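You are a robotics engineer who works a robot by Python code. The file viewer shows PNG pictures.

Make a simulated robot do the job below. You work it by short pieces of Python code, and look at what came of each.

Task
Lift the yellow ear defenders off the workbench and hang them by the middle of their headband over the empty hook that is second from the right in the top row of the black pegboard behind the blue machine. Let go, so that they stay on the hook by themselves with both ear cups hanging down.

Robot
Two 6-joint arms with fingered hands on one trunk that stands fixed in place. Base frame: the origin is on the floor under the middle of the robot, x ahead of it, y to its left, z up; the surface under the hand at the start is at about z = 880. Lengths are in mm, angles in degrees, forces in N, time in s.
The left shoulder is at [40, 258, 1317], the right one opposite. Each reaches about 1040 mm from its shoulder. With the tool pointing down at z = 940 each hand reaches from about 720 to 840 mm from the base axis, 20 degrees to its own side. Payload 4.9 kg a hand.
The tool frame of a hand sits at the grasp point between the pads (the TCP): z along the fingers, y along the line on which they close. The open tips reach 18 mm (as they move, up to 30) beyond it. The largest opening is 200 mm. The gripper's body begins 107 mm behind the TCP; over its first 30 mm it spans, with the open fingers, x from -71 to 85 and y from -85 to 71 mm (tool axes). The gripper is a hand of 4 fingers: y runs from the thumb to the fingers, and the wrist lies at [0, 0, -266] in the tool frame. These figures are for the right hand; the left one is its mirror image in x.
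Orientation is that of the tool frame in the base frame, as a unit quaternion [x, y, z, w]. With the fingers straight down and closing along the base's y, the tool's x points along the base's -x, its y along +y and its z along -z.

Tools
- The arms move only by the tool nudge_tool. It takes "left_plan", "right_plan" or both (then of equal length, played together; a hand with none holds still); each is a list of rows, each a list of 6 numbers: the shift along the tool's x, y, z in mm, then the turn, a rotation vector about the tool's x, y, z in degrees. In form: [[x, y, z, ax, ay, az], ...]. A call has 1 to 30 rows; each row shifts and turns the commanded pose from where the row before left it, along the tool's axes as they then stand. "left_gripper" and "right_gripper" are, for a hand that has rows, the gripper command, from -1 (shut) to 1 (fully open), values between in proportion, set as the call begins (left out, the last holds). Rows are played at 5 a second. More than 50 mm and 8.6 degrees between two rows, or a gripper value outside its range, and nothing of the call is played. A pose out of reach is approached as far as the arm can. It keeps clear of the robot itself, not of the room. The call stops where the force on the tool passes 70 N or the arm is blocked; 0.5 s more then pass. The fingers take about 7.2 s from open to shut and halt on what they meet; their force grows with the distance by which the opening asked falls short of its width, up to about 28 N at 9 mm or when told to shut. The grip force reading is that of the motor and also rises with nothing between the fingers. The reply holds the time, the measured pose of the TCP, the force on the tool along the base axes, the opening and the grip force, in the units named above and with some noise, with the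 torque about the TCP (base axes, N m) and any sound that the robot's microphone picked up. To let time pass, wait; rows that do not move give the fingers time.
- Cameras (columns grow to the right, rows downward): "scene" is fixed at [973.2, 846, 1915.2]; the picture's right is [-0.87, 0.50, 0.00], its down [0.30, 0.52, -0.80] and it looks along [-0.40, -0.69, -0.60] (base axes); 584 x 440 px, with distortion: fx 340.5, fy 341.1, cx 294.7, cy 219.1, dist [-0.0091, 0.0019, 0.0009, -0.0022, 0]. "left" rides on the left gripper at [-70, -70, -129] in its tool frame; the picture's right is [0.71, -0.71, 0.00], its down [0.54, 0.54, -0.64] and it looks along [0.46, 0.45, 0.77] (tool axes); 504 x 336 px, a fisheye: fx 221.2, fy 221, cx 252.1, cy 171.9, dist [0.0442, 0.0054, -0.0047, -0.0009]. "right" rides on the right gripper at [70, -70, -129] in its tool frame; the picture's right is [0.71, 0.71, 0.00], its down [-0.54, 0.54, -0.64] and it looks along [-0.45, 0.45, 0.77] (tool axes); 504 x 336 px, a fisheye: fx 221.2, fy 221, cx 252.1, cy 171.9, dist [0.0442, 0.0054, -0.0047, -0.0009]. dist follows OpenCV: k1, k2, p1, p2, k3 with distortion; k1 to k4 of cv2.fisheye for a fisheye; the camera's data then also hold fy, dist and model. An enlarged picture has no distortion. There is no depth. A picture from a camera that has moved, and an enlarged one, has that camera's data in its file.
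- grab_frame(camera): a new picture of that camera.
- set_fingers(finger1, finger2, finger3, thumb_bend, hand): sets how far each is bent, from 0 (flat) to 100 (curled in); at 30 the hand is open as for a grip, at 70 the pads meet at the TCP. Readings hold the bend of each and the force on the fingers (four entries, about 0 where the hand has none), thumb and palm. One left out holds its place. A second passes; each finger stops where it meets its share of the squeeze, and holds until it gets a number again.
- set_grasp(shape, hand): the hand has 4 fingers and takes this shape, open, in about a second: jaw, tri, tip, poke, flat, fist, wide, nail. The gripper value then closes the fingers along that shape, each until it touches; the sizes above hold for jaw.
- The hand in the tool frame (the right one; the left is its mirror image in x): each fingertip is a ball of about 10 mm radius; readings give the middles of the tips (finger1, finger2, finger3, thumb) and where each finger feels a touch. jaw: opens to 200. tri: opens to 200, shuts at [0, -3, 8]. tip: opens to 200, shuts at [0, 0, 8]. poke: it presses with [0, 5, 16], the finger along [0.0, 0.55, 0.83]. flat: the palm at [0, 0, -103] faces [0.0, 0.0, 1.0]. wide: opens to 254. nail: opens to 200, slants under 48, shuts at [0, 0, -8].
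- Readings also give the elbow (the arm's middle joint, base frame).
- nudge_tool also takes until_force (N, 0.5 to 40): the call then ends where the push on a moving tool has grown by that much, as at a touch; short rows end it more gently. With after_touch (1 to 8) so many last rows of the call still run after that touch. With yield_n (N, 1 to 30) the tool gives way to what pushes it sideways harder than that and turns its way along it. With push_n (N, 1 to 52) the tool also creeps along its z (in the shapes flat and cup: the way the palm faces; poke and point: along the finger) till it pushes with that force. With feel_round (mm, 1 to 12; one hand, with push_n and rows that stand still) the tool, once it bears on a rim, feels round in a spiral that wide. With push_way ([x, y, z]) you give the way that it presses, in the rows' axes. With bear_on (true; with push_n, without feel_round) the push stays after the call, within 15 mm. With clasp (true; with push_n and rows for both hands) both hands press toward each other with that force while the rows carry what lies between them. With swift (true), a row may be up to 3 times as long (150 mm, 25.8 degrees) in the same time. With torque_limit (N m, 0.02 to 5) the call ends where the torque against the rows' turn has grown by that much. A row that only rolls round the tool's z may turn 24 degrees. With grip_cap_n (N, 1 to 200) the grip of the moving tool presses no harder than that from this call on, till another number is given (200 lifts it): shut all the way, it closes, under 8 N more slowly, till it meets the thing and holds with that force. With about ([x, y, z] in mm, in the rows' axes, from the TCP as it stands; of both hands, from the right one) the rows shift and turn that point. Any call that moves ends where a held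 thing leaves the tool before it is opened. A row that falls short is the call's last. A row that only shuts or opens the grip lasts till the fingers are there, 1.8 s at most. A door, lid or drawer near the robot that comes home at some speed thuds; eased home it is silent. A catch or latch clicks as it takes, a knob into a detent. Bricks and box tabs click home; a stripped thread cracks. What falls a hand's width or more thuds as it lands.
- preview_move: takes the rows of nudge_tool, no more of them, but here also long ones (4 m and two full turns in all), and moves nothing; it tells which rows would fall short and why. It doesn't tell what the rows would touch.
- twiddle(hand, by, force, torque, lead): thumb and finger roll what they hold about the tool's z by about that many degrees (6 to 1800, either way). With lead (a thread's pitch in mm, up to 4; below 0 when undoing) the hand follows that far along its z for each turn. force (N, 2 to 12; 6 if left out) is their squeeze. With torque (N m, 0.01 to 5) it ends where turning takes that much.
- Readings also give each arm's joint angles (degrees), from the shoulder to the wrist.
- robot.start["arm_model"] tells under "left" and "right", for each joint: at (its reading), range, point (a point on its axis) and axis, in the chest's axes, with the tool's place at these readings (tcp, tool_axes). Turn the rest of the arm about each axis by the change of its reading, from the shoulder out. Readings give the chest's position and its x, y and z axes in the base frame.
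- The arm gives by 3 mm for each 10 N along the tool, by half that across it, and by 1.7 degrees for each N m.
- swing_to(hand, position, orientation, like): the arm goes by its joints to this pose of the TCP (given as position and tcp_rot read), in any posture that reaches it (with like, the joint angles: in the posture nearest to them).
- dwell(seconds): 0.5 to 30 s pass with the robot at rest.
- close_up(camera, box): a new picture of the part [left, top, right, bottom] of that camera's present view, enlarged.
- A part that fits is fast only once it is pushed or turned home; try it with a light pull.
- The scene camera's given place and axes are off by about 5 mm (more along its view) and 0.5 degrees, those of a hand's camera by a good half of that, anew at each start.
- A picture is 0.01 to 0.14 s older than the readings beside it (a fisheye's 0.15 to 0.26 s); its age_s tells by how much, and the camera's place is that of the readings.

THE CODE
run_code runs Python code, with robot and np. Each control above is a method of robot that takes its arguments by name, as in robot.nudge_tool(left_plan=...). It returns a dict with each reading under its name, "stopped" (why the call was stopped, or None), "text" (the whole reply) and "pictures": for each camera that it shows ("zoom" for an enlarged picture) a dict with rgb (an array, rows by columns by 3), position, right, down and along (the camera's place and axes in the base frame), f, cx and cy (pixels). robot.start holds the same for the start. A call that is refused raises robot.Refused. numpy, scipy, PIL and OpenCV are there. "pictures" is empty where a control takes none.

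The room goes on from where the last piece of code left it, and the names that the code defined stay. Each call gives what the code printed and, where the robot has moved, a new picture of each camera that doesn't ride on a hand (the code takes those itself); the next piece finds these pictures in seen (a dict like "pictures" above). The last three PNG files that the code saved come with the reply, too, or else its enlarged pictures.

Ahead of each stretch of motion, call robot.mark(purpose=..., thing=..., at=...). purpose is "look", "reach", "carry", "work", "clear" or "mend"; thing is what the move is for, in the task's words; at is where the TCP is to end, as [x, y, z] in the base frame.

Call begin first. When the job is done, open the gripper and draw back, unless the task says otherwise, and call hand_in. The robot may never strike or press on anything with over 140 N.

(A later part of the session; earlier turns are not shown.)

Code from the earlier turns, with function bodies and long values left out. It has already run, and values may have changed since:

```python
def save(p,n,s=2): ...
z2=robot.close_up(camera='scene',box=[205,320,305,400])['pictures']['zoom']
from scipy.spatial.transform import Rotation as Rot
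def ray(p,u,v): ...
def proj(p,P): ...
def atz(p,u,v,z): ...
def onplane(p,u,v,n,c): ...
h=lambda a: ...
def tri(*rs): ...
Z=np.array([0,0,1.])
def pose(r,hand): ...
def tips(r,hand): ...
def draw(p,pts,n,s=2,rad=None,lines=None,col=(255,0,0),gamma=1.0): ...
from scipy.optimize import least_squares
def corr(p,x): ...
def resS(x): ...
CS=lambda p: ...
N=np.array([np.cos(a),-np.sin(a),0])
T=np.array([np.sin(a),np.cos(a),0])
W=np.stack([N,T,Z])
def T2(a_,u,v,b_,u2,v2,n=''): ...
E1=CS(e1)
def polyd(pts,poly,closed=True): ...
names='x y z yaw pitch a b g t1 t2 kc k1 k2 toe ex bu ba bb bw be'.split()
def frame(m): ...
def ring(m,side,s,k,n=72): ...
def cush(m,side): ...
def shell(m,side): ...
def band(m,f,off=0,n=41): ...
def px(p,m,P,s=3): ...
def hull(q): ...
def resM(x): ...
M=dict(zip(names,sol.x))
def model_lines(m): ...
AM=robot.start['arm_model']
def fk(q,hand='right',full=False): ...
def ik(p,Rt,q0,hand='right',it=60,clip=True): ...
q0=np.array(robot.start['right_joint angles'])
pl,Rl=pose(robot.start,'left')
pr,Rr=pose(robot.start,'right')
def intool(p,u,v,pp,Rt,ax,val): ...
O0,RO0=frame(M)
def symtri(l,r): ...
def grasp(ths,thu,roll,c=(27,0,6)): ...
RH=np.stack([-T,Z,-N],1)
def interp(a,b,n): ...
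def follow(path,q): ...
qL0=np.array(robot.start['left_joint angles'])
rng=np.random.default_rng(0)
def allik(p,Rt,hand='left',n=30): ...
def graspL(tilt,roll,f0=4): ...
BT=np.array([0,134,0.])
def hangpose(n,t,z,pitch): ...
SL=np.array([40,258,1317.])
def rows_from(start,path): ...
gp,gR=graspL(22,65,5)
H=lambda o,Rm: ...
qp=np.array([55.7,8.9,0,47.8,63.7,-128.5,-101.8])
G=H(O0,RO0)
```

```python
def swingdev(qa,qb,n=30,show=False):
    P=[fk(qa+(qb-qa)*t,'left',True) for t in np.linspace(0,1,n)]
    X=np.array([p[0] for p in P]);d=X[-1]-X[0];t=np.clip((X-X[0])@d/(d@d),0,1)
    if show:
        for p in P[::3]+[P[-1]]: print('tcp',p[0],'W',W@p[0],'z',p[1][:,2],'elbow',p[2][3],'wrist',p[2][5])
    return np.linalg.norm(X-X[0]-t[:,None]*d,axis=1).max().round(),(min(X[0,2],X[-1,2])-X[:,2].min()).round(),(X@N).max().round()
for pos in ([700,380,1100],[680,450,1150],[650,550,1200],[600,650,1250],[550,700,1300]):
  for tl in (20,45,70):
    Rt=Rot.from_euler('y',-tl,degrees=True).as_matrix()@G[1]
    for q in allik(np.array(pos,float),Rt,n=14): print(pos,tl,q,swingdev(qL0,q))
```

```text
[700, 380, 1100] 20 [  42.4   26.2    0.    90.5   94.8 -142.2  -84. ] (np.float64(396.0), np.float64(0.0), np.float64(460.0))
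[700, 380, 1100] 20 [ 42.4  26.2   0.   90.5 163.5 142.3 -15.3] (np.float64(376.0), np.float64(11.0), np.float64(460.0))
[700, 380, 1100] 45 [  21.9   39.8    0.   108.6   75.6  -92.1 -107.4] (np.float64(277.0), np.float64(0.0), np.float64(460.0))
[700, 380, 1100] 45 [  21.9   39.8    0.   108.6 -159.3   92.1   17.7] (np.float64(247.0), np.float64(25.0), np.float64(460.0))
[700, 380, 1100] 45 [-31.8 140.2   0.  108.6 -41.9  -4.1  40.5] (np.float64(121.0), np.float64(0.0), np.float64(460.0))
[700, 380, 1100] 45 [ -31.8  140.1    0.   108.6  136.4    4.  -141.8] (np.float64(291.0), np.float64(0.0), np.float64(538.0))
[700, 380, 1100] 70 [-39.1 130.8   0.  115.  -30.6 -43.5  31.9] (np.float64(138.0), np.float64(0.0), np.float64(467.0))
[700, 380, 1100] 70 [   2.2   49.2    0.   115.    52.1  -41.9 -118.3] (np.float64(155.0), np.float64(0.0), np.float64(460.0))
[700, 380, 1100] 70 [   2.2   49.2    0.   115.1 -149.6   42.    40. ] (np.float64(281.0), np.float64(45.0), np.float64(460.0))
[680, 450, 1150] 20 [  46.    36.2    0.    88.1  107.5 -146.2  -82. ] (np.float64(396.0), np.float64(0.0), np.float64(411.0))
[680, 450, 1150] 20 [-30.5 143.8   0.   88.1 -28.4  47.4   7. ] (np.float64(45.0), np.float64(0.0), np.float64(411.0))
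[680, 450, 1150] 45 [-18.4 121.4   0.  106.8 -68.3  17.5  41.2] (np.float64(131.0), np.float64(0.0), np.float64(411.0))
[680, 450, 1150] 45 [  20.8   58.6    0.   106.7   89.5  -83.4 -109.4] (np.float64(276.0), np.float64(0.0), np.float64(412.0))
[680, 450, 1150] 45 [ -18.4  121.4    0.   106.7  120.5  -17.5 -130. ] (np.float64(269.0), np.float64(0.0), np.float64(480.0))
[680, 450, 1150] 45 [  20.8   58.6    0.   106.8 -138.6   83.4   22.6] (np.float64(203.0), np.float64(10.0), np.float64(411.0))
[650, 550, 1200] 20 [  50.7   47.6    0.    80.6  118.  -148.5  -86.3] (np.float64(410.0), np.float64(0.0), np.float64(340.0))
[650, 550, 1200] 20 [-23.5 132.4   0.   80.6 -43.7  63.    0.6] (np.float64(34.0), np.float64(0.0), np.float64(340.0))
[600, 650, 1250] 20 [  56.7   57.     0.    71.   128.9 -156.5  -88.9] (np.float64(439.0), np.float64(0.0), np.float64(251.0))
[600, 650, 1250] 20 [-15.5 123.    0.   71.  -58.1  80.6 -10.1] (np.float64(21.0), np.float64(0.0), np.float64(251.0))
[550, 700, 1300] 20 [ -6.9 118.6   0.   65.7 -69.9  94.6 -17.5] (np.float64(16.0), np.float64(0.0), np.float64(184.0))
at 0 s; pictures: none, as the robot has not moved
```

```python
for pos in ([700,380,1100],[720,340,1070],[700,340,1080],[670,360,1110],[640,380,1150],[680,360,1060]):
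  for tl in (45,52,58,65):
    Rt=Rot.from_euler('y',-tl,degrees=True).as_matrix()@G[1]
    q,e=ik(np.array(pos,float),Rt,[10,45,0,112,60,-60,-112],'left');print(pos,tl,q,round(e,1),[float(v) for v in swingdev(qL0,q)])
```

```text
[700, 380, 1100] 45 [  21.9   39.8    0.   108.6   75.6  -92.1 -107.4] 0.0 [277.0, 0.0, 460.0]
[700, 380, 1100] 52 [  15.8   43.8    0.   111.7   70.3  -77.4 -111.6] 0.0 [242.0, 0.0, 460.0]
[700, 380, 1100] 58 [  10.7   46.7    0.   113.6   65.   -64.9 -114.4] 0.0 [212.0, 0.0, 460.0]
[700, 380, 1100] 65 [   5.4   48.8    0.   114.8   57.8  -51.1 -116.8] 0.0 [178.0, 0.0, 460.0]
[720, 340, 1070] 45 [  22.9   28.3    0.   106.7   66.6  -94.7 -110.1] 0.0 [285.0, 0.0, 496.0]
[720, 340, 1070] 52 [  17.6   30.6    0.   109.6   61.7  -81.7 -114.9] 0.0 [251.0, 0.0, 496.0]
[720, 340, 1070] 58 [  13.3   32.1    0.   111.3   57.3  -70.5 -118.9] 0.0 [222.0, 0.0, 496.0]
[720, 340, 1070] 65 [   8.7   33.     0.   112.3   52.1  -57.5 -123.5] 0.0 [188.0, 0.0, 496.0]
[700, 340, 1080] 45 [  21.    31.5    0.   110.7   69.1  -95.4 -106.8] 0.0 [277.0, 0.0, 478.0]
[700, 340, 1080] 52 [  15.4   34.3    0.   113.6   63.6  -81.8 -111.4] 0.0 [242.0, 0.0, 478.0]
[700, 340, 1080] 58 [  10.8   36.2    0.   115.3   58.5  -70.1 -115. ] 0.0 [213.0, 0.0, 478.0]
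[700, 340, 1080] 65 [   6.    37.4    0.   116.3   52.1  -56.9 -118.9] 0.0 [179.0, 0.0, 478.0]
[670, 360, 1110] 45 [  18.7   42.8    0.   115.4   76.7  -92.9 -101.6] 0.0 [266.0, 0.0, 446.0]
[670, 360, 1110] 52 [  12.2   47.9    0.   118.5   70.1  -77.1 -105.2] 0.0 [231.0, 0.0, 447.0]
[670, 360, 1110] 58 [   6.6   51.7    0.   120.3   63.2  -63.8 -106.9] 0.0 [200.0, 0.0, 449.0]
[670, 360, 1110] 65 [   0.8   54.7    0.   121.5   53.4  -49.6 -107. ] 0.0 [163.0, 0.0, 450.0]
[640, 380, 1150] 45 [ 16.3  59.2   0.  119.4  85.3 -84.9 -97.2] 0.0 [257.0, 0.0, 422.0]
[640, 380, 1150] 52 [  6.   72.5   0.  122.6  76.6 -60.8 -98. ] 0.0 [217.0, 0.0, 436.0]
[640, 380, 1150] 58 [-13.5 107.1   0.  124.6  50.5 -20.6 -72.7] 20.3 [135.0, 0.0, 453.0]
[640, 380, 1150] 65 [-10.   89.5   0.  125.7  41.5 -28.5 -76.5] 21.6 [122.0, 0.0, 449.0]
[680, 360, 1060] 45 [  15.1   38.9    0.   112.6   71.   -87.4 -107.6] 0.0 [265.0, 0.0, 452.0]
[680, 360, 1060] 52 [   9.2   42.4    0.   115.2   64.9  -73.  -111.4] 0.0 [230.0, 0.0, 453.0]
[680, 360, 1060] 58 [   4.5   44.6    0.   116.6   59.   -61.  -114. ] 0.0 [200.0, 0.0, 453.0]
[680, 360, 1060] 65 [  -0.4   45.7    0.   117.2   51.3  -47.8 -116.5] 0.0 [167.0, 0.0, 453.0]
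at 0 s; pictures: none, as the robot has not moved
```

```python
Rt=Rot.from_euler('y',-63,degrees=True).as_matrix()@G[1]; wp=np.array([690,350,1100.])
qw,e=ik(wp,Rt,[10,45,0,112,60,-60,-112],'left');print(qw,e,swingdev(qL0,qw,show=True))
robot.mark(purpose='reach',thing='yellow ear defenders',at=[float(v) for v in G[0]])
r=robot.swing_to(hand='left',position=wp.tolist(),orientation=Rot.from_matrix(Rt).as_quat().tolist(),like=qw.tolist())
print(r['text'])
L1=robot.grab_frame(camera='left')['pictures']['left']
draw(L1,None,'l.png',lines=[O0+l@RO0.T for l in model_lines(M)])
```

```text
tcp [ 339.9  566.6 1558.7] W [  54.6  658.5 1558.7] z [ 0.  0. -1.] elbow [   8.8  474.3 1621.4] wrist [ 339.9  566.5 1824.4]
tcp [ 395.2  585.7 1477.5] W [  95.8  700.1 1477.5] z [ 0.1 -0.1 -1. ] elbow [  20.5  525.9 1578.3] wrist [ 373.7  617.5 1740.4]
tcp [ 468.4  563.3 1408. ] W [ 171.3  712.3 1408. ] z [ 0.2 -0.3 -0.9] elbow [  33.   568.6 1526.5] wrist [ 403.9  647.8 1651.5]
tcp [ 542.1  511.7 1371.4] W [ 260.3  698.5 1371.4] z [ 0.4 -0.6 -0.7] elbow [  45.8  601.  1467.8] wrist [ 429.5  657.9 1562.4]
tcp [ 605.2  461.9 1371.9] W [ 338.8  681.8 1371.9] z [ 0.6 -0.7 -0.4] elbow [  58.2  622.  1404. ] wrist [ 449.6  649.6 1477.6]
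tcp [ 655.5  441.6 1388.7] W [ 392.9  685.8 1388.7] z [ 0.7 -0.7 -0. ] elbow [  69.9  631.  1337.3] wrist [ 464.   625.4 1400.9]
tcp [ 695.1  453.6 1387. ] W [ 423.2  714.1 1387. ] z [ 0.8 -0.5  0.2] elbow [  80.3  627.6 1269.9] wrist [ 472.2  588.5 1335. ]
tcp [ 723.9  473.3 1341.8] W [ 440.3  744.4 1341.8] z [ 0.9 -0.3  0.2] elbow [  89.1  611.9 1204. ] wrist [ 474.5  542.7 1282.2]
tcp [ 735.2  465.7 1255.5] W [ 453.8  742.6 1255.5] z [ 1.  -0.1  0. ] elbow [  96.2  584.5 1141.9] wrist [ 471.   491.8 1243.2]
tcp [ 719.1  410.4 1156. ] W [ 463.8  685.9 1156. ] z [ 1.  -0.1 -0.2] elbow [ 101.3  546.2 1085.5] wrist [ 462.4  439.5 1218.2]
tcp [ 690.  350. 1100.] W [ 464.4  618.8 1100. ] z [ 0.9 -0.2 -0.4] elbow [ 103.6  515.3 1052.1] wrist [ 454.   405.6 1208.8]
[   6.6   43.6    0.   118.2   56.3  -59.6 -113.6] 3.2304170254550754e-05 (np.float64(185.0), np.float64(0.0), np.float64(465.0))
time_s: 8.2
left_position: [689.9, 349.8, 1099.4]
left_tcp_rot: [0.719, -0.431, 0.519, -0.166]
left_force: [-0.9, -0.4, 0.4]
left_moment: [0.0, 0.05, 0.0]
left_opening: 199.9
left_grasp_force: 0.1
left_shape: jaw
left_bend: [30.0, 30.0, 30.0, 30.0]
left_finger forces: [0.0, 0.0, 0.0, 0.0, 0.0, 0.1]
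left_fingertips: [[-110.4, 0.1, 7.6], [0.7, 109.7, 7.8], [110.0, 0.2, 7.3], [-0.8, -110.2, 7.8]]
left_joint angles: [-36.0, 136.5, 0.0, 118.2, 138.0, 37.4, -170.3]
left_elbow: [225.2, 516.5, 1516.1]
right_position: [431.9, -661.8, 1404.9]
right_tcp_rot: [0.0, 1.0, 0.0, 0.0]
right_force: [-0.3, 0.3, -0.9]
right_moment: [0.0, -0.01, 0.01]
right_opening: 199.6
right_grasp_force: 0.1
right_shape: jaw
right_bend: [30.0, 30.0, 30.0, 30.0]
right_finger forces: [0.0, 0.1, 0.0, 0.0, 0.0, 0.1]
right_fingertips: [[108.5, 0.7, 8.8], [-0.6, 109.1, 8.2], [-108.8, 0.2, 8.8], [-1.0, -110.4, 8.7]]
right_joint angles: [1.0, 130.7, 0.0, 71.2, -97.9, 129.6, 28.7]
right_elbow: [68.1, -542.0, 1559.5]
chest position: [-0.3, -0.4, 1317.0]
chest axes: [[1.0, 0.0, 0.0], [0.0, 1.0, 0.0], [0.0, 0.0, 1.0]]
at 8 s; pictures: scene, l.png
```

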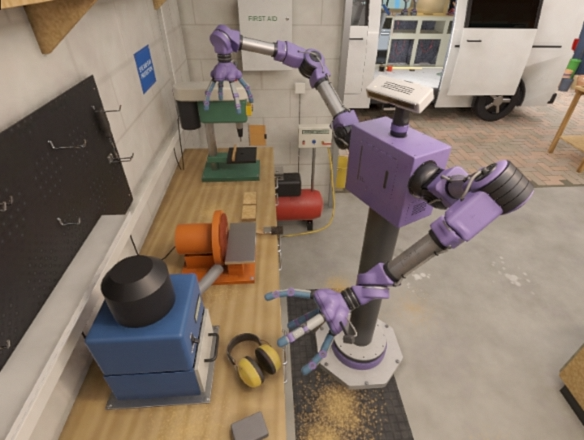

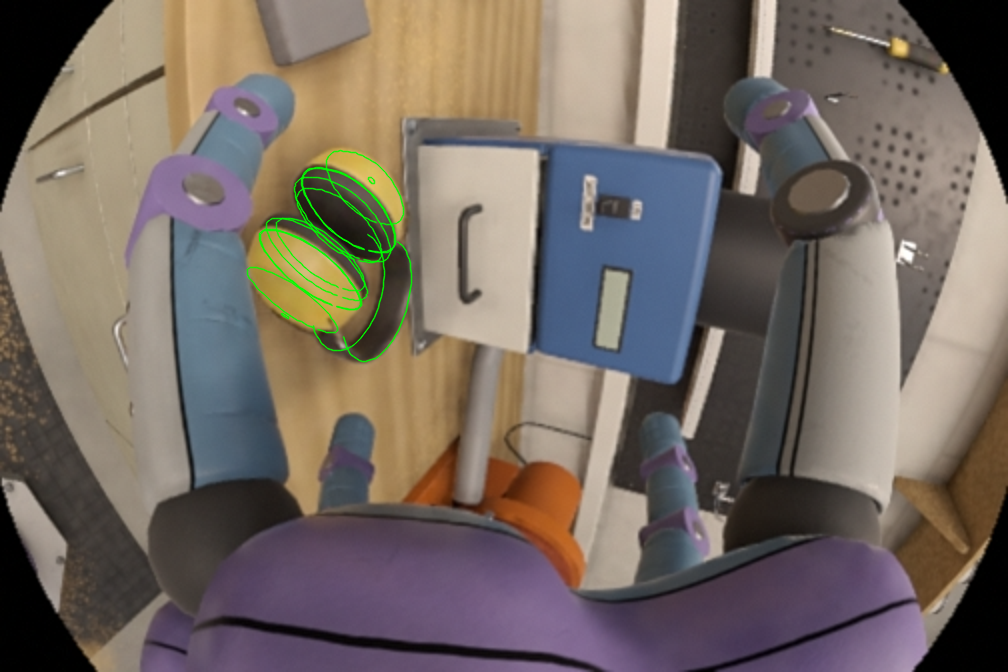

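```python
r1=r;q1=np.array(r['left_joint angles'])
print(fk(q1,'left')[0])
def dev2(qa,qb,n=40):
    X=np.array([fk(qa+(qb-qa)*t,'left')[0] for t in np.linspace(0,1,n)])
    return float(np.linalg.norm(X-np.linspace(X[0],X[-1],n),axis=1).max().round())
for q in allik(wp,Rt,n=40): print(q,[float(v) for v in swingdev(qL0,q)],dev2(qL0,q))
for pos in ([765,305,1030],[750,315,1050],[740,310,1080],[760,300,1100]):
  for tl in (0,20,40,60):
    R_=Rot.from_euler('y',-tl,degrees=True).as_matrix()@G[1]
    for q in allik(np.array(pos,float),R_,n=16): print(pos,tl,q,[float(v) for v in swingdev(q1,q)],dev2(q1,q))
g1=robot.close_up(camera='left',box=[110,65,230,190])['pictures']['zoom']
g2=robot.close_up(camera='left',box=[340,0,504,200])['pictures']['zoom']
draw(g1,None,'z1.png',lines=[O0+l@RO0.T for l in model_lines(M)],gamma=.7);save(g1,'z2.png');save(g2,'z3.png')
```

```text
[ 690.3  349.7 1100.4]
[   6.6   43.6    0.   118.2   56.3  -59.6 -113.6] [185.0, 0.0, 465.0] 187.0
[   6.6   43.5    0.   118.2 -155.7   59.6   34.4] [280.0, 52.0, 464.0] 284.0
[-35.9 136.5   0.  118.2 -22.7 -37.   28.5] [124.0, 0.0, 469.0] 143.0
[ -35.9  136.4    0.   118.2  138.3   37.  -170.5] [287.0, 0.0, 520.0] 291.0
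[765, 305, 1030] 0 [ 60.8   9.1   0.   51.6 140.3 144.8 -23.4] [638.0, 63.0, 552.0] 679.0
[765, 305, 1030] 0 [  60.8    9.1    0.    51.6   75.6 -144.8  -88.2] [284.0, 40.0, 552.0] 313.0
[765, 305, 1030] 20 [  44.2   12.3    0.    79.    68.8 -126.7  -99.4] [164.0, 19.0, 552.0] 197.0
[765, 305, 1030] 20 [ 44.2  12.3   0.   79.  159.  126.7  -9.2] [497.0, 39.0, 552.0] 537.0
[765, 305, 1030] 40 [  29.6   16.2    0.    95.4   58.4  -99.  -114.1] [96.0, 5.0, 552.0] 135.0
[765, 305, 1030] 60 [  16.4   18.9    0.   102.9   48.2  -66.  -129.4] [70.0, 0.0, 552.0] 114.0
[750, 315, 1050] 0 [  59.5   10.5    0.    57.    85.4 -154.7  -79.2] [244.0, 41.0, 534.0] 268.0
[750, 315, 1050] 0 [ 59.5  10.5   0.   57.  133.7 154.7 -30.8] [630.0, 62.0, 534.0] 661.0
[750, 315, 1050] 20 [ 43.8  14.2   0.   82.7 157.9 131.8 -11.3] [491.0, 40.0, 534.0] 522.0
[750, 315, 1050] 20 [  43.8   14.3    0.    82.6   74.4 -131.8  -94.9] [143.0, 21.0, 534.0] 170.0
[750, 315, 1050] 40 [  29.2   19.     0.    98.7   62.5 -102.2 -110.8] [81.0, 6.0, 534.0] 114.0
[750, 315, 1050] 60 [  15.5   22.7    0.   106.5   50.8  -68.1 -125.8] [58.0, 0.0, 534.0] 94.0
[740, 310, 1080] 20 [  45.2   14.2    0.    85.4   79.6 -138.8  -88.5] [124.0, 29.0, 527.0] 151.0
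[740, 310, 1080] 20 [ 45.2  14.2   0.   85.4 153.4 138.8 -14.6] [490.0, 46.0, 527.0] 518.0
[740, 310, 1080] 40 [  30.7   19.3    0.   101.7   65.3 -107.6 -106.4] [70.0, 12.0, 527.0] 100.0
[740, 310, 1080] 60 [  16.5   23.7    0.   110.1   52.1  -72.8 -121.5] [51.0, 3.0, 527.0] 80.0
[760, 300, 1100] 0 [ 65.5   8.8   0.   53.6 125.5 162.1 -36.5] [652.0, 81.0, 549.0] 684.0
[760, 300, 1100] 0 [  65.5    8.8    0.    53.6   90.5 -162.1  -71.5] [251.0, 56.0, 549.0] 276.0
[760, 300, 1100] 20 [  49.7   12.     0.    80.8   77.2 -139.   -89.1] [147.0, 37.0, 549.0] 176.0
[760, 300, 1100] 20 [ 49.7  12.    0.   80.8 150.7 139.  -15.6] [512.0, 55.0, 549.0] 543.0
[760, 300, 1100] 40 [  35.2   16.2    0.    98.2   63.7 -110.  -106.4] [84.0, 19.0, 549.0] 117.0
[760, 300, 1100] 60 [  21.3   20.1    0.   107.6   51.3  -76.6 -121.9] [60.0, 7.0, 549.0] 91.0
at 8 s; pictures: z1.png, z2.png, z3.png
```

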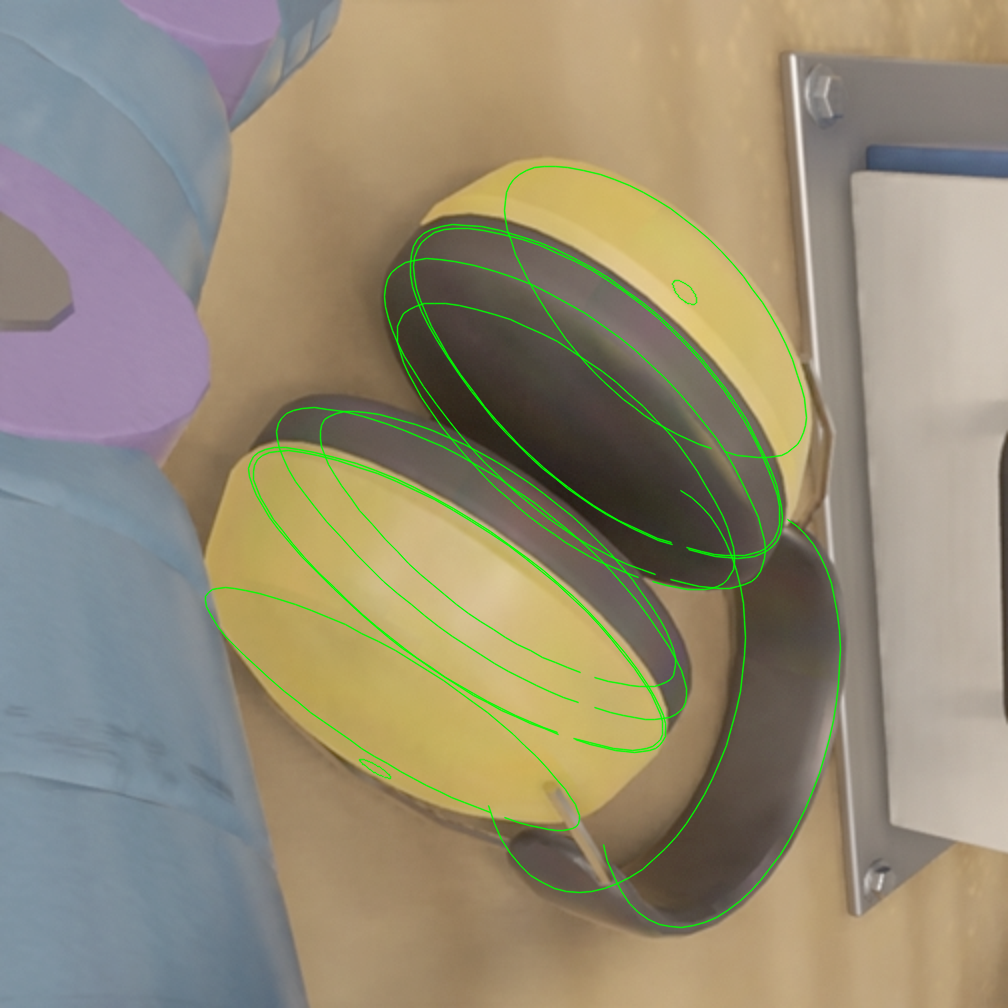

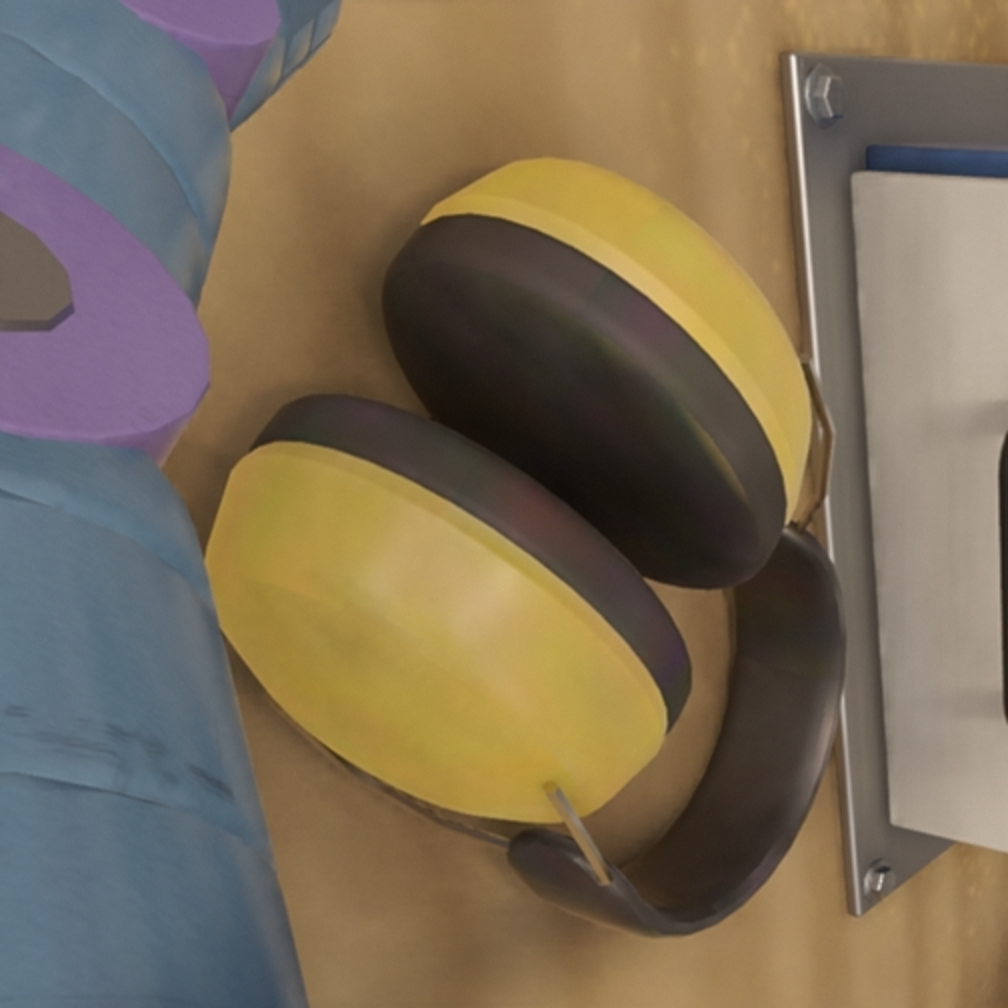

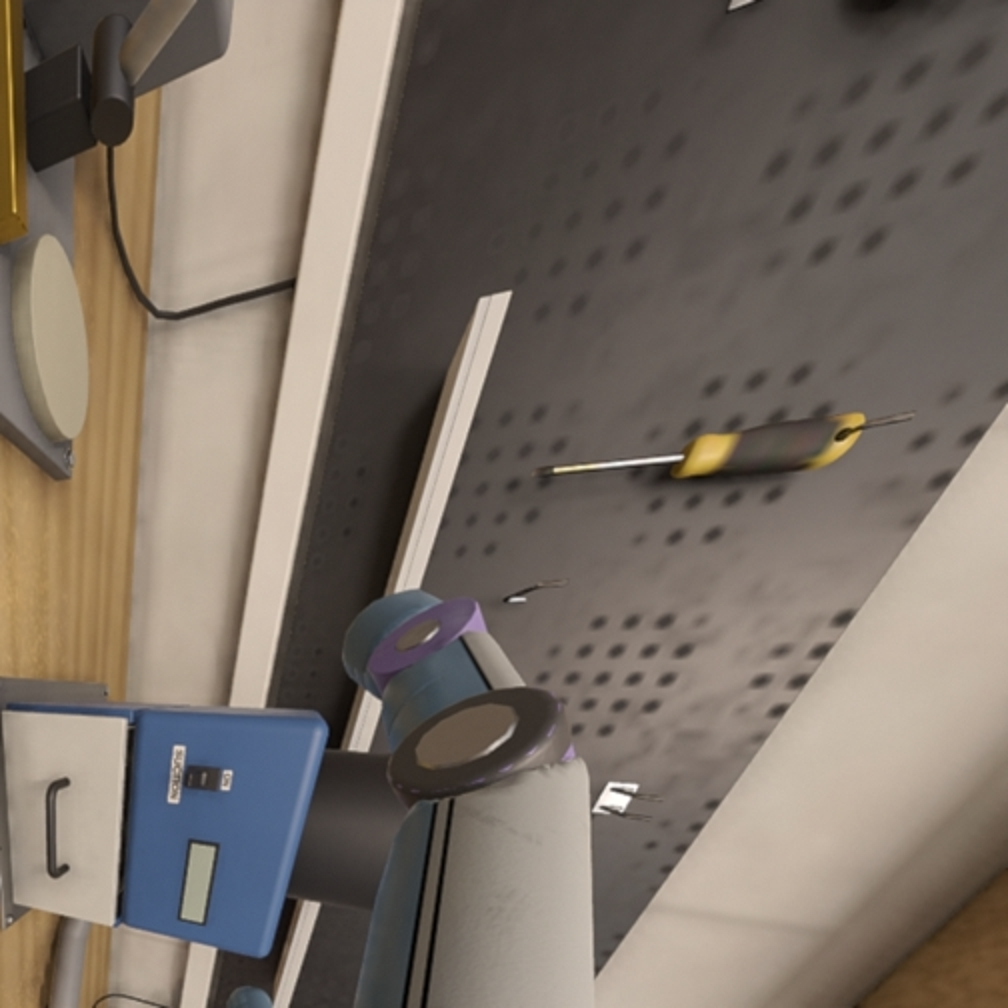

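```python
def finger_pts(r):
    # rough chain base, J1, J2, tip in (radius, z)
    t=(110-r)/100; b1=20.3+8*t;b2=13.4+6*t
    best=None
    for a0 in np.arange(-10,60,.5):
        an=np.radians([a0,a0-b1,a0-b1-b2]);P=np.array([56,-107])+np.vstack([[0,0],np.cumsum(np.array([61.5,41,28])[:,None]*np.stack([np.sin(an),np.cos(an)],1),0)])
        if best is None or abs(P[-1,0]-r)<abs(best[-1,0]-r):best=P
    return best
def hand_pts(r):
    F=finger_pts(r);F=np.vstack([np.linspace(F[i],F[i+1],4) for i in range(3)])
    return np.vstack([np.stack([F[:,0]*d[0],F[:,0]*d[1],F[:,1]],1) for d in ((-1,0),(0,1),(1,0),(0,-1))]+[[[-80,-80,-140]]])
HP=hand_pts(110)
for pos,tl in (([720,310,1100],35),([720,320,1100],30),([730,315,1090],32),([740,310,1090],35)):
    R_=Rot.from_euler('y',-tl,degrees=True).as_matrix()@G[1]
    sols=allik(np.array(pos,float),R_,n=30);print(pos,tl,sols)
    qb=[q for q in sols if q[5]<0][0];print(swingdev(q1,qb))
    for t in np.linspace(0,1,9):
        p_,R2,P,_=fk(q1+(qb-q1)*t,'left',True);X=(p_+HP@R2.T)@W.T
        print('  ',W@p_,R2[:,2],'maxN',X[:,0].max().round(),'minz',X[:,2].min().round(),'elbow',P[3])
```

```text
[720, 310, 1100] 35 [array([  33.9,   19.7,    0. ,  102.5,   73.1, -120.3,  -97.3])]
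(np.float64(68.0), np.float64(22.0), np.float64(509.0))
   [ 464.8  618.7 1100.4] [ 0.9 -0.2 -0.4] maxN 519.0 minz 1021.0 elbow [ 225.6  515.  1516.8]
   [ 449.1  628.  1128.4] [ 0.9 -0.3 -0.4] maxN 497.0 minz 1051.0 elbow [ 159.5  574.9 1477.4]
   [ 428.7  635.4 1140.1] [ 0.8 -0.4 -0.4] maxN 473.0 minz 1059.0 elbow [ 106.3  614.4 1411.9]
   [ 412.5  642.  1135. ] [ 0.8 -0.4 -0.5] maxN 456.0 minz 1053.0 elbow [  75.2  630.9 1328.8]
   [ 407.4  646.9 1117.9] [ 0.7 -0.4 -0.5] maxN 455.0 minz 1037.0 elbow [  71.3  623.3 1239.5]
   [ 416.9  647.6 1096.9] [ 0.7 -0.4 -0.6] maxN 471.0 minz 1018.0 elbow [  94.7  592.1 1156.4]
   [ 440.5  641.  1081.3] [ 0.7 -0.4 -0.6] maxN 502.0 minz 1007.0 elbow [ 140.7  539.4 1091. ]
   [ 473.7  624.2 1080. ] [ 0.6 -0.3 -0.7] maxN 544.0 minz 1012.0 elbow [ 200.7  468.5 1051.9]
   [ 509.   596.2 1100. ] [ 0.6 -0.2 -0.8] maxN 588.0 minz 1040.0 elbow [ 263.1  384.  1043.7]
[720, 320, 1100] 30 [array([  37.5,   19.7,    0. ,   98.3,   78.2, -128. ,  -93.1])]
(np.float64(80.0), np.float64(23.0), np.float64(505.0))
   [ 464.8  618.7 1100.4] [ 0.9 -0.2 -0.4] maxN 519.0 minz 1021.0 elbow [ 225.6  515.  1516.8]
   [ 449.6  633.1 1131.9] [ 0.9 -0.3 -0.4] maxN 498.0 minz 1055.0 elbow [ 158.2  574.9 1478.3]
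   [ 428.1  645.4 1145.5] [ 0.8 -0.4 -0.4] maxN 474.0 minz 1064.0 elbow [ 104.8  614.4 1413. ]
   [ 409.8  655.9 1140.6] [ 0.8 -0.4 -0.5] maxN 457.0 minz 1058.0 elbow [  75.   630.9 1329.7]
   [ 402.4  662.9 1122. ] [ 0.7 -0.4 -0.5] maxN 454.0 minz 1040.0 elbow [  73.7  623.3 1240.6]
   [ 410.3  663.6 1098.5] [ 0.7 -0.4 -0.6] maxN 469.0 minz 1019.0 elbow [ 100.9  592.2 1158.8]
   [ 433.4  655.1 1080.5] [ 0.6 -0.4 -0.7] maxN 500.0 minz 1006.0 elbow [ 151.3  539.5 1096.1]
   [ 467.3  635.6 1078.3] [ 0.6 -0.3 -0.8] maxN 543.0 minz 1011.0 elbow [ 215.   468.6 1061.2]
   [ 504.5  605.2 1100. ] [ 0.5 -0.2 -0.8] maxN 587.0 minz 1044.0 elbow [ 279.8  384.2 1058.3]
[730, 315, 1090] 32 [array([  36.3,   18.7,    0. ,   98. ,   73.6, -122.6,  -97.4])]
(np.float64(81.0), np.float64(20.0), np.float64(516.0))
   [ 464.8  618.7 1100.4] [ 0.9 -0.2 -0.4] maxN 519.0 minz 1021.0 elbow [ 225.6  515.  1516.8]
   [ 450.   634.3 1132.5] [ 0.9 -0.3 -0.4] maxN 498.0 minz 1056.0 elbow [ 158.3  575.3 1477.4]
   [ 429.1  648.3 1146.1] [ 0.8 -0.4 -0.4] maxN 474.0 minz 1066.0 elbow [ 104.9  614.9 1411.1]
   [ 411.8  660.7 1140.5] [ 0.8 -0.4 -0.5] maxN 457.0 minz 1059.0 elbow [  74.7  631.  1327. ]
   [ 405.9  669.5 1120.7] [ 0.7 -0.4 -0.5] maxN 455.0 minz 1040.0 elbow [  72.9  622.6 1237.1]
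   [ 415.8  671.1 1095.6] [ 0.7 -0.4 -0.6] maxN 472.0 minz 1017.0 elbow [  99.4  590.4 1154.4]
   [ 441.   662.1 1075.6] [ 0.7 -0.4 -0.7] maxN 506.0 minz 1001.0 elbow [ 148.8  536.3 1090.8]
   [ 477.   640.1 1071. ] [ 0.6 -0.3 -0.7] maxN 551.0 minz 1003.0 elbow [ 211.5  463.9 1055.1]
   [ 515.7  605.1 1090. ] [ 0.6 -0.2 -0.8] maxN 597.0 minz 1032.0 elbow [ 275.4  378.1 1051.4]
[740, 310, 1090] 35 [array([  35.3,   18. ,    0. ,   98.4,   69.6, -117.3, -101.1])]
(np.float64(81.0), np.float64(18.0), np.float64(527.0))
   [ 464.8  618.7 1100.4] [ 0.9 -0.2 -0.4] maxN 519.0 minz 1021.0 elbow [ 225.6  515.  1516.8]
   [ 450.4  634.5 1133.2] [ 0.9 -0.3 -0.4] maxN 497.0 minz 1057.0 elbow [ 158.4  575.6 1476.7]
   [ 430.4  649.1 1147.3] [ 0.8 -0.4 -0.4] maxN 473.0 minz 1068.0 elbow [ 104.9  615.2 1409.8]
   [ 414.3  662.4 1142.2] [ 0.8 -0.4 -0.4] maxN 458.0 minz 1062.0 elbow [  74.5  631.1 1325.1]
   [ 410.1  672.1 1122.7] [ 0.8 -0.4 -0.5] maxN 457.0 minz 1043.0 elbow [  72.2  622.1 1234.6]
   [ 421.8  674.6 1097.7] [ 0.7 -0.4 -0.6] maxN 476.0 minz 1020.0 elbow [  98.1  589.  1151.2]
   [ 449.   665.7 1077.5] [ 0.7 -0.3 -0.6] maxN 511.0 minz 1003.0 elbow [ 146.8  533.9 1087.1]
   [ 486.8  642.7 1072.3] [ 0.6 -0.3 -0.7] maxN 558.0 minz 1004.0 elbow [ 208.8  460.5 1050.7]
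   [ 526.9  605.  1090. ] [ 0.6 -0.2 -0.8] maxN 606.0 minz 1030.0 elbow [ 271.9  373.6 1046.4]
at 8 s; pictures: none, as the robot has not moved
```

```python
R_=Rot.from_euler('y',-35,degrees=True).as_matrix()@G[1]; wp2=np.array([720,310,1105.])
qw,e=ik(wp2,R_,[33.9,19.7,0,102.5,73.1,-120.3,-97.3],'left');print(qw,e)
def brief(r):
    p,Rm=pose(r,'left')
    print('t',r['time_s'],'stopped',r['stopped'],'pos',p,'W',W@p)
    for k in r:
        if k.startswith('left_') and k not in('left_position','left_shape'): print(' ',k,r[k])
        elif not k.startswith(('left_','right_','chest')) and k not in('text','pictures','time_s','stopped'): print(' ',k,r[k])
robot.mark(purpose='reach',thing='yellow ear defenders',at=[float(v) for v in G[0]])
r=robot.swing_to(hand='left',position=wp2.tolist(),orientation=Rot.from_matrix(R_).as_quat().tolist(),like=qw.tolist())
brief(r)
L2=robot.grab_frame(camera='left')['pictures']['left']
draw(L2,None,'l.png',lines=[O0+l@RO0.T for l in model_lines(M)])
```

```text
[  34.4   19.7    0.   102.6   73.7 -121.1  -96.7] 0.03389782388870963
Traceback (most recent call last):
  File "code18", line 11, in <module>
    r=robot.swing_to(hand='left',position=wp2.tolist(),orientation=Rot.from_matrix(R_).as_quat().tolist(),like=qw.tolist())
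Refused: it found no way there; nothing moved
at 8 s; pictures: scene
```

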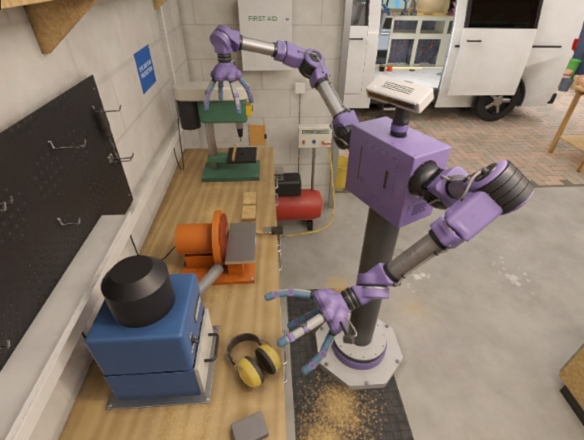

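```python
cur=(wp,Rt)
def pv(path,start=None):
    r=robot.preview_move(left_plan=rows_from(start or cur,path));return r['text'].split('\nleft fingertips')[0]
print('wp2',pv([(wp2,R_)]))
print('G',pv([G]))
print('hover',pv([(G[0]+[0,0,90],G[1])]))
path=[fk(q1+(qw-q1)*t,'left') for t in np.arange(1,25)/24]
r=robot.preview_move(left_plan=rows_from(cur,path));print({k:v for k,v in r.items() if k!='pictures'})
```

```text
wp2 left hand would fall short: row 1 (row 1: joint 2 at its end (1 is at the shoulder); short by 31.0 mm and 17.0 degrees; another posture of the arm reaches the last pose)
G left hand would fall short: row 1 (row 1: joint 2 at its end (1 is at the shoulder); short by 147.0 mm and 50.0 degrees; another posture of the arm reaches the last pose)
hover left hand would fall short: row 1 (row 1: joint 2 at its end (1 is at the shoulder); short by 89.0 mm and 50.0 degrees; another posture of the arm reaches the last pose)
{'stopped': None, 'text': 'every row is in reach\nleft fingertips at the last pose, as now bent (base frame): [[685.0, 396.0, 1045.0], [646.0, 245.0, 1055.0], [765.0, 221.0, 1152.0], [804.0, 371.0, 1142.0]]', 'every row is in reach': '', 'left fingertips at the last pose, as now bent (base frame)': [[685.0, 396.0, 1045.0], [646.0, 245.0, 1055.0], [765.0, 221.0, 1152.0], [804.0, 371.0, 1142.0]]}
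at 8 s; pictures: scene
```

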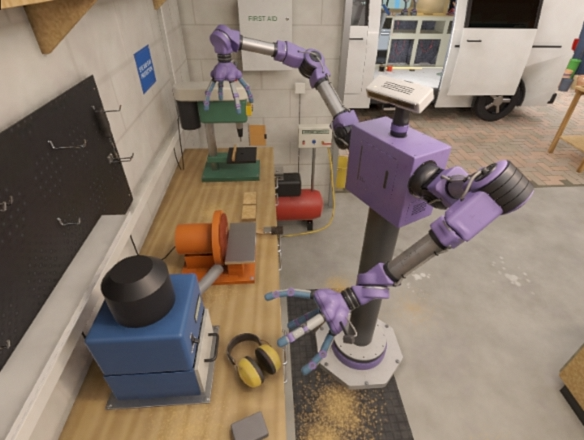

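```python
# refine model with the second view
C2=dict(Fc=[(425,225),(470,215),(540,232),(620,275),(700,345),(760,430),(785,505),(770,562),(720,588),(660,582),(430,412),(395,350),(383,295),(398,255)],
Fs=[(430,208),(480,175),(545,157),(610,172),(690,220),(760,295),(800,365),(812,425),(800,490)],
Nrim=[(255,448),(300,441),(370,457),(460,502),(550,570),(620,640),(660,695),(667,730)],
Nc=[(270,418),(325,394),(385,400),(500,453),(600,535),(660,602),(690,670),(680,710)],
Ns=[(232,470),(207,545),(240,665),(300,722),(380,773),(470,810),(550,823),(600,805),(645,765)])
C2={k:np.array(v,float) for k,v in C2.items()}
def toolcorr(p,Rt,x):
    return corr(p,np.r_[Rt@x[:3],Rt@x[3:6]])
Rt1=pose(r1,'left')[1]
def resM2(x):
    m=dict(zip(names,x[:20])); g=toolcorr(g1,Rt1,x[20:26])
    r=[resM(x[:20])/4,x[20:23]/2,x[23:26]/.2]
    for k,P in (('Fc',cush(m,-1)),('Fs',shell(m,-1)),('Nc',cush(m,1)),('Ns',shell(m,1))): r.append(polyd(C2[k],hull(px(g,m,np.vstack(P),2)))/3)
    r.append(polyd(C2['Nrim'],px(g,m,ring(m,1,m['t1'],1),2))/3)
    for a_,uv,uv2 in ((z2,(46,866),(826,97)),(z2,(151,81),(880,879))):
        (o1,da),(o2,db)=ray(CS(a_),h(uv[0]),h(uv[1])),ray(g,h(uv2[0]),h(uv2[1]));n=np.cross(da,db);r.append([(o2-o1)@n/np.linalg.norm(n)/1.5])
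    return np.concatenate(r)
sol=least_squares(resM2,np.r_[[M[k] for k in names],np.zeros(6)],x_scale='jac');M2=dict(zip(names,sol.x));xl=sol.x[20:]
print({k:round(float(v),2) for k,v in M2.items()},xl.round(2).tolist(),sol.fun.std())
O0,RO0=frame(M2)
gp,gR=graspL(20,65,6);G=H(O0,RO0);print(G[0])
from scipy.interpolate import CubicSpline
qg,e=ik(*G,qp,'left');hov=(G[0]-75*G[1][:,2],G[1]);qh,e=ik(*hov,qg,'left');print(qg,qh)
def jpath(qs,ts,n,ease=True):
    sp=CubicSpline(ts,qs,bc_type='natural');t=np.arange(1,n+1)/n
    if ease: t=.6*t+.4*(3*t**2-2*t**3)
    return sp(t)
Q=jpath([q1,[27,24,0,104,66,-100,-108],qh],[0,.62,1],29)
path=[fk(q,'left') for q in Q];path[-1]=hov
rows=np.array(rows_from(cur,path));print(np.linalg.norm(rows[:,:3],axis=1).max(),np.linalg.norm(rows[:,3:],axis=1).max())
OBJ=O0+np.vstack(model_lines(M2))@RO0.T
for q,(p_,R2) in list(zip(Q,path))[::2]:
    X=p_+hand_pts(88)@R2.T;print(q,W@p_,(X@N).max().round(),X[:,2].min().round(),np.linalg.norm(X[:,None]-OBJ,axis=2).min().round())
print(pv(path+[G]))
```

```text
{'x': 766.07, 'y': 300.87, 'z': 918.96, 'yaw': 190.36, 'pitch': -9.88, 'a': 48.93, 'b': 39.4, 'g': 13.99, 't1': 14.17, 't2': 33.64, 'kc': 1.0, 'k1': 0.87, 'k2': 0.36, 'toe': 0.32, 'ex': 2.16, 'bu': 80.42, 'ba': 53.68, 'bb': 57.05, 'bw': 15.56, 'be': 116.14} [0.76, 1.53, 1.82, -0.03, 0.01, -0.04] 0.8120933433036562
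[765.3 305.  942.6]
[  56.2    8.     0.    47.7   61.6 -129.4 -101.1] [  60.     9.4    0.    51.3   72.3 -143.3  -90.6]
16.71484299177073 4.3806289896923465
[ -33.7  131.5    0.   118.5  134.5   31.8 -167.7] [ 457.7  612.7 1104.3] 506.0 1040.0 107.0
[ -28.1  119.8    0.   119.1  126.4   18.6 -161.6] [ 441.1  596.  1111.5] 484.0 1046.0 132.0
[ -21.7  106.3    0.   119.7  117.     3.2 -154.6] [ 424.5  576.5 1115.3] 466.0 1047.0 133.0
[ -14.5   91.5    0.   120.1  106.9  -13.8 -146.8] [ 414.4  561.2 1113.8] 461.0 1046.0 132.0
[  -6.8   76.2    0.   119.8   96.6  -31.6 -138.6] [ 416.8  557.1 1107.9] 466.0 1042.0 128.0
[   1.3   61.2    0.   118.6   86.8  -49.6 -130.4] [ 432.9  566.4 1101.4] 481.0 1038.0 119.0
[   9.5   47.3    0.   116.    78.1  -67.  -122.6] [ 457.4  584.5 1096.1] 502.0 1035.0 114.0
[  17.6   35.2    0.   111.8   71.2  -83.1 -115.4] [ 484.1  602.9 1090.1] 538.0 1030.0 99.0
[  25.4   25.6    0.   105.6   66.6  -97.3 -109.2] [ 509.2  615.4 1080.6] 572.0 1022.0 82.0
[  32.8   18.9    0.    97.4   64.6 -109.2 -104.1] [ 530.1  622.2 1067. ] 600.0 1011.0 71.0
[  39.6   14.7    0.    87.8   64.7 -118.9 -100.1] [ 544.9  625.3 1051.6] 620.0 1001.0 63.0
[  45.8   12.2    0.    77.6   66.1 -126.9  -96.9] [ 552.4  626.4 1037.5] 630.0 992.0 58.0
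[  51.3   10.8    0.    67.8   68.2 -133.5  -94.3] [ 553.4  626.3 1026.6] 632.0 988.0 56.0
[  56.1   10.     0.    58.8   70.4 -138.9  -92.2] [ 549.7  624.9 1019.7] 629.0 986.0 59.0
[  60.     9.4    0.    51.3   72.3 -143.3  -90.6] [ 543.9  622.3 1016.4] 622.0 988.0 60.0
left hand would fall short: row 10, 11, 12, 13, 14, 15, 16, 17, 18, 19, 20, 21, 22, 23, 24, 25, 26, 27, 28, 29, 30 (row 10: joint 6 at its end (1 is at the shoulder); short by 10.0 mm and 2.0 degrees; another posture of the arm reaches the last pose)
at 8 s; pictures: scene
```

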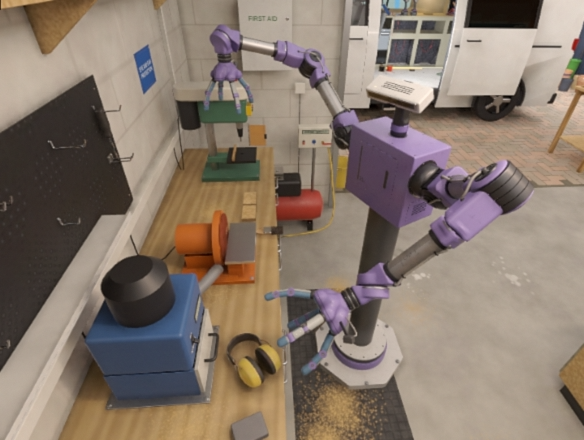

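```python
import time
t0=time.time()
def lin_path(qs,ns):
    Q=[]
    for a_,b_,n in zip(qs[:-1],qs[1:],ns): Q+=[np.array(a_)+(np.array(b_)-a_)*t for t in np.arange(1,n+1)/n]
    return np.array(Q)
for n in (10,14,18,21,24,27,30):
    path=[fk(q,'left') for q in lin_path([q1,qw],[n])]
    out=[]
    for d in (-1.5,0,1.5):
        out.append(pv([(p_+d*np.array([.7,-.7,0]),R2) for p_,R2 in path]))
    print(n,[o_[:5] if o_.startswith('every') else o_[o_.find('('):][:32] for o_ in out])
print(time.time()-t0)
```

```text
10 ['every', '(row 6: joint 6 at its end (1 is', '(row 6: joint 6 at its end (1 is']
14 ['every', '(row 9: joint 6 at its end (1 is', '(row 8: joint 6 at its end (1 is']
18 ['every', '(row 11: joint 6 at its end (1 i', '(row 11: joint 6 at its end (1 i']
21 ['every', 'every', '(row 12: joint 6 at its end (1 i']
24 ['every', 'every', '(row 14: joint 6 at its end (1 i']
27 ['every', 'every', '(row 16: joint 6 at its end (1 i']
30 ['every', 'every', '(row 18: joint 6 at its end (1 i']
2.207181930541992
at 8 s; pictures: scene
```

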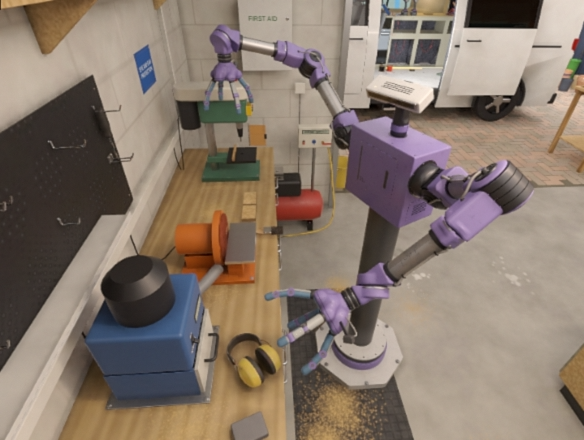

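```python
def bumped(Q,d,wid=25):
    out=[]
    for q in Q:
        p_,R2,P,A=fk(q,'left',True)
        Jw=np.cross(A[[0,1,3]],P[5]-P[[0,1,3]]).T
        out.append((p_+d*np.exp(-((q[1]-90)/wid)**2)*np.array([-.9,.35,.25]),R2))
    return out
short=lambda o_:'ok' if o_.startswith('every') else (o_[o_.find('row'):o_.find('(')][:14]+o_[o_.find(':',o_.find('('))+1:][:9]+('!' if 'posture' in o_ else ''))
fam={'lin':lin_path([q1,qw,qh],[20,9]),
     'spl':jpath([q1,[27,24,0,104,66,-100,-108],qh],[0,.62,1],29),
     'spl2':jpath([q1,(q1+qw)/2,[33,22,0,100,73,-115,-98],qh],[0,.36,.7,1],29,False),
     'spl3':jpath([q1,(q1+qw)/2,[33,22,0,100,73,-115,-98],qh],[0,.36,.7,1],29,True)}
for k,Q in fam.items():
    print(k,[(d,short(pv(bumped(Q,d)+[G]))) for d in (-1,0,1,2,3,4,6,8,12)])
```

```text
lin [(-1, 'row 12, 13, 14 joint 6 !'), (0, 'ok'), (1, 'ok'), (2, 'row 8  the arm !'), (3, 'row 8  the arm !'), (4, 'row 8, 9, 12,  the arm !'), (6, 'row 7, 8, 9  the arm !'), (8, 'row 5, 6, 7, 8 joint 6 !'), (12, 'row 5, 6, 7, 8 joint 6 !')]
spl [(-1, 'row 10, 11, 12 joint 6 !'), (0, 'row 10, 11, 12 joint 6 !'), (1, 'ok'), (2, 'ok'), (3, 'row 7  the arm !'), (4, 'row 6, 7, 8  joint 6 !'), (6, 'row 6, 7, 8  joint 6 !'), (8, 'row 5, 6, 7, 8 joint 6 !'), (12, 'row 5, 6, 7, 8 joint 6 !')]
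spl2 [(-1, 'row 12, 13, 14 joint 6 !'), (0, 'ok'), (1, 'ok'), (2, 'ok'), (3, 'row 8, 9  the arm !'), (4, 'row 8, 9  the arm !'), (6, 'row 5, 7, 8, 9 joint 6 !'), (8, 'row 5, 6, 7, 8 joint 6 !'), (12, 'row 5, 6, 7, 8 joint 6 !')]
spl3 [(-1, 'row 13, 14, 15 joint 6 !'), (0, 'ok'), (1, 'ok'), (2, 'ok'), (3, 'row 9  the arm !'), (4, 'row 9, 10  the arm !'), (6, 'row 7, 8, 9, 1 joint 6 !'), (8, 'row 7, 8, 9, 1 joint 6 !'), (12, 'row 6, 7, 8, 9 joint 6 !')]
at 8 s; pictures: scene
```

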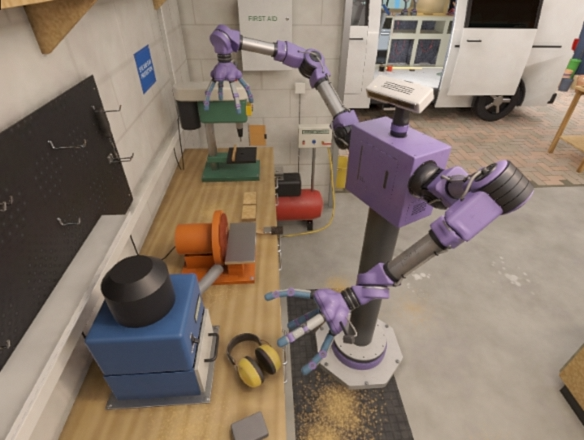

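```python
def go(path,**kw):
    global cur
    r=robot.nudge_tool(left_plan=rows_from(cur,path),**kw);cur=path[-1];return r
path=bumped(fam['spl2'],1.5);path[-1]=hov
print(pv(path[:15]))
robot.mark(purpose='reach',thing='yellow ear defenders',at=[float(v) for v in G[0]])
r=go(path[:15],left_gripper=0.58);print(r['stopped'],r['left_joint angles'],fam['spl2'][14])
if r['stopped'] is None and r['left_joint angles'][1]<70 and r['left_joint angles'][5]<0:
    r=go(path[15:])
brief(r);print(r['pictures'].keys())
L2=robot.grab_frame(camera='left')['pictures']['left']
CL=lambda p,r:toolcorr(p,pose(r,'left')[1],xl)
tg=G[0]+np.array(r['left_fingertips'])@G[1].T;print((tg-O0)@RO0,tg)
draw(CL(L2,r),tg,'l.png',rad=10,lines=[O0+l@RO0.T for l in model_lines(M2)])
```

```text
every row is in reach
None [-26.3, 123.7, 0.0, 113.1, 156.9, -2.2, -173.1] [  15.    49.     0.   109.2   88.4  -79.  -115.1]
t 11.8 stopped None pos [ 657.5  372.9 1091.7] W [ 425.1  625.  1091.7]
  left_tcp_rot [0.768, -0.469, 0.434, -0.043]
  left_force [-0.1, 0.8, 0.4]
  left_moment [-0.02, -0.02, 0.02]
  left_opening 152.4
  left_grasp_force 0.1
  left_bend [39.0, 39.0, 39.0, 40.0]
  left_finger forces [0.0, 0.0, 0.0, 0.0, 0.0, 0.1]
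  left_fingertips [[-87.9, -0.3, 7.7], [0.3, 88.1, 8.3], [88.5, -0.2, 7.8], [-0.7, -89.3, 9.3]]
  left_joint angles [-26.3, 123.7, 0.0, 113.1, 156.9, -2.2, -173.1]
  left_elbow [160.0, 567.0, 1488.7]
  left joints allow a turn about the tool's z of [50.0, -280.0]
dict_keys([])
[[ 36.9 -80.6 -12. ]
 [ 79.7  29.9  27.6]
 [-37.6  69.8  42.6]
 [-80.6 -41.1   0.7]] [[715.2 374.3 921. ]
 [693.8 252.9 941. ]
 [816.7 232.8 949. ]
 [838.1 355.1 926.7]]
at 12 s; pictures: scene, l.png
```

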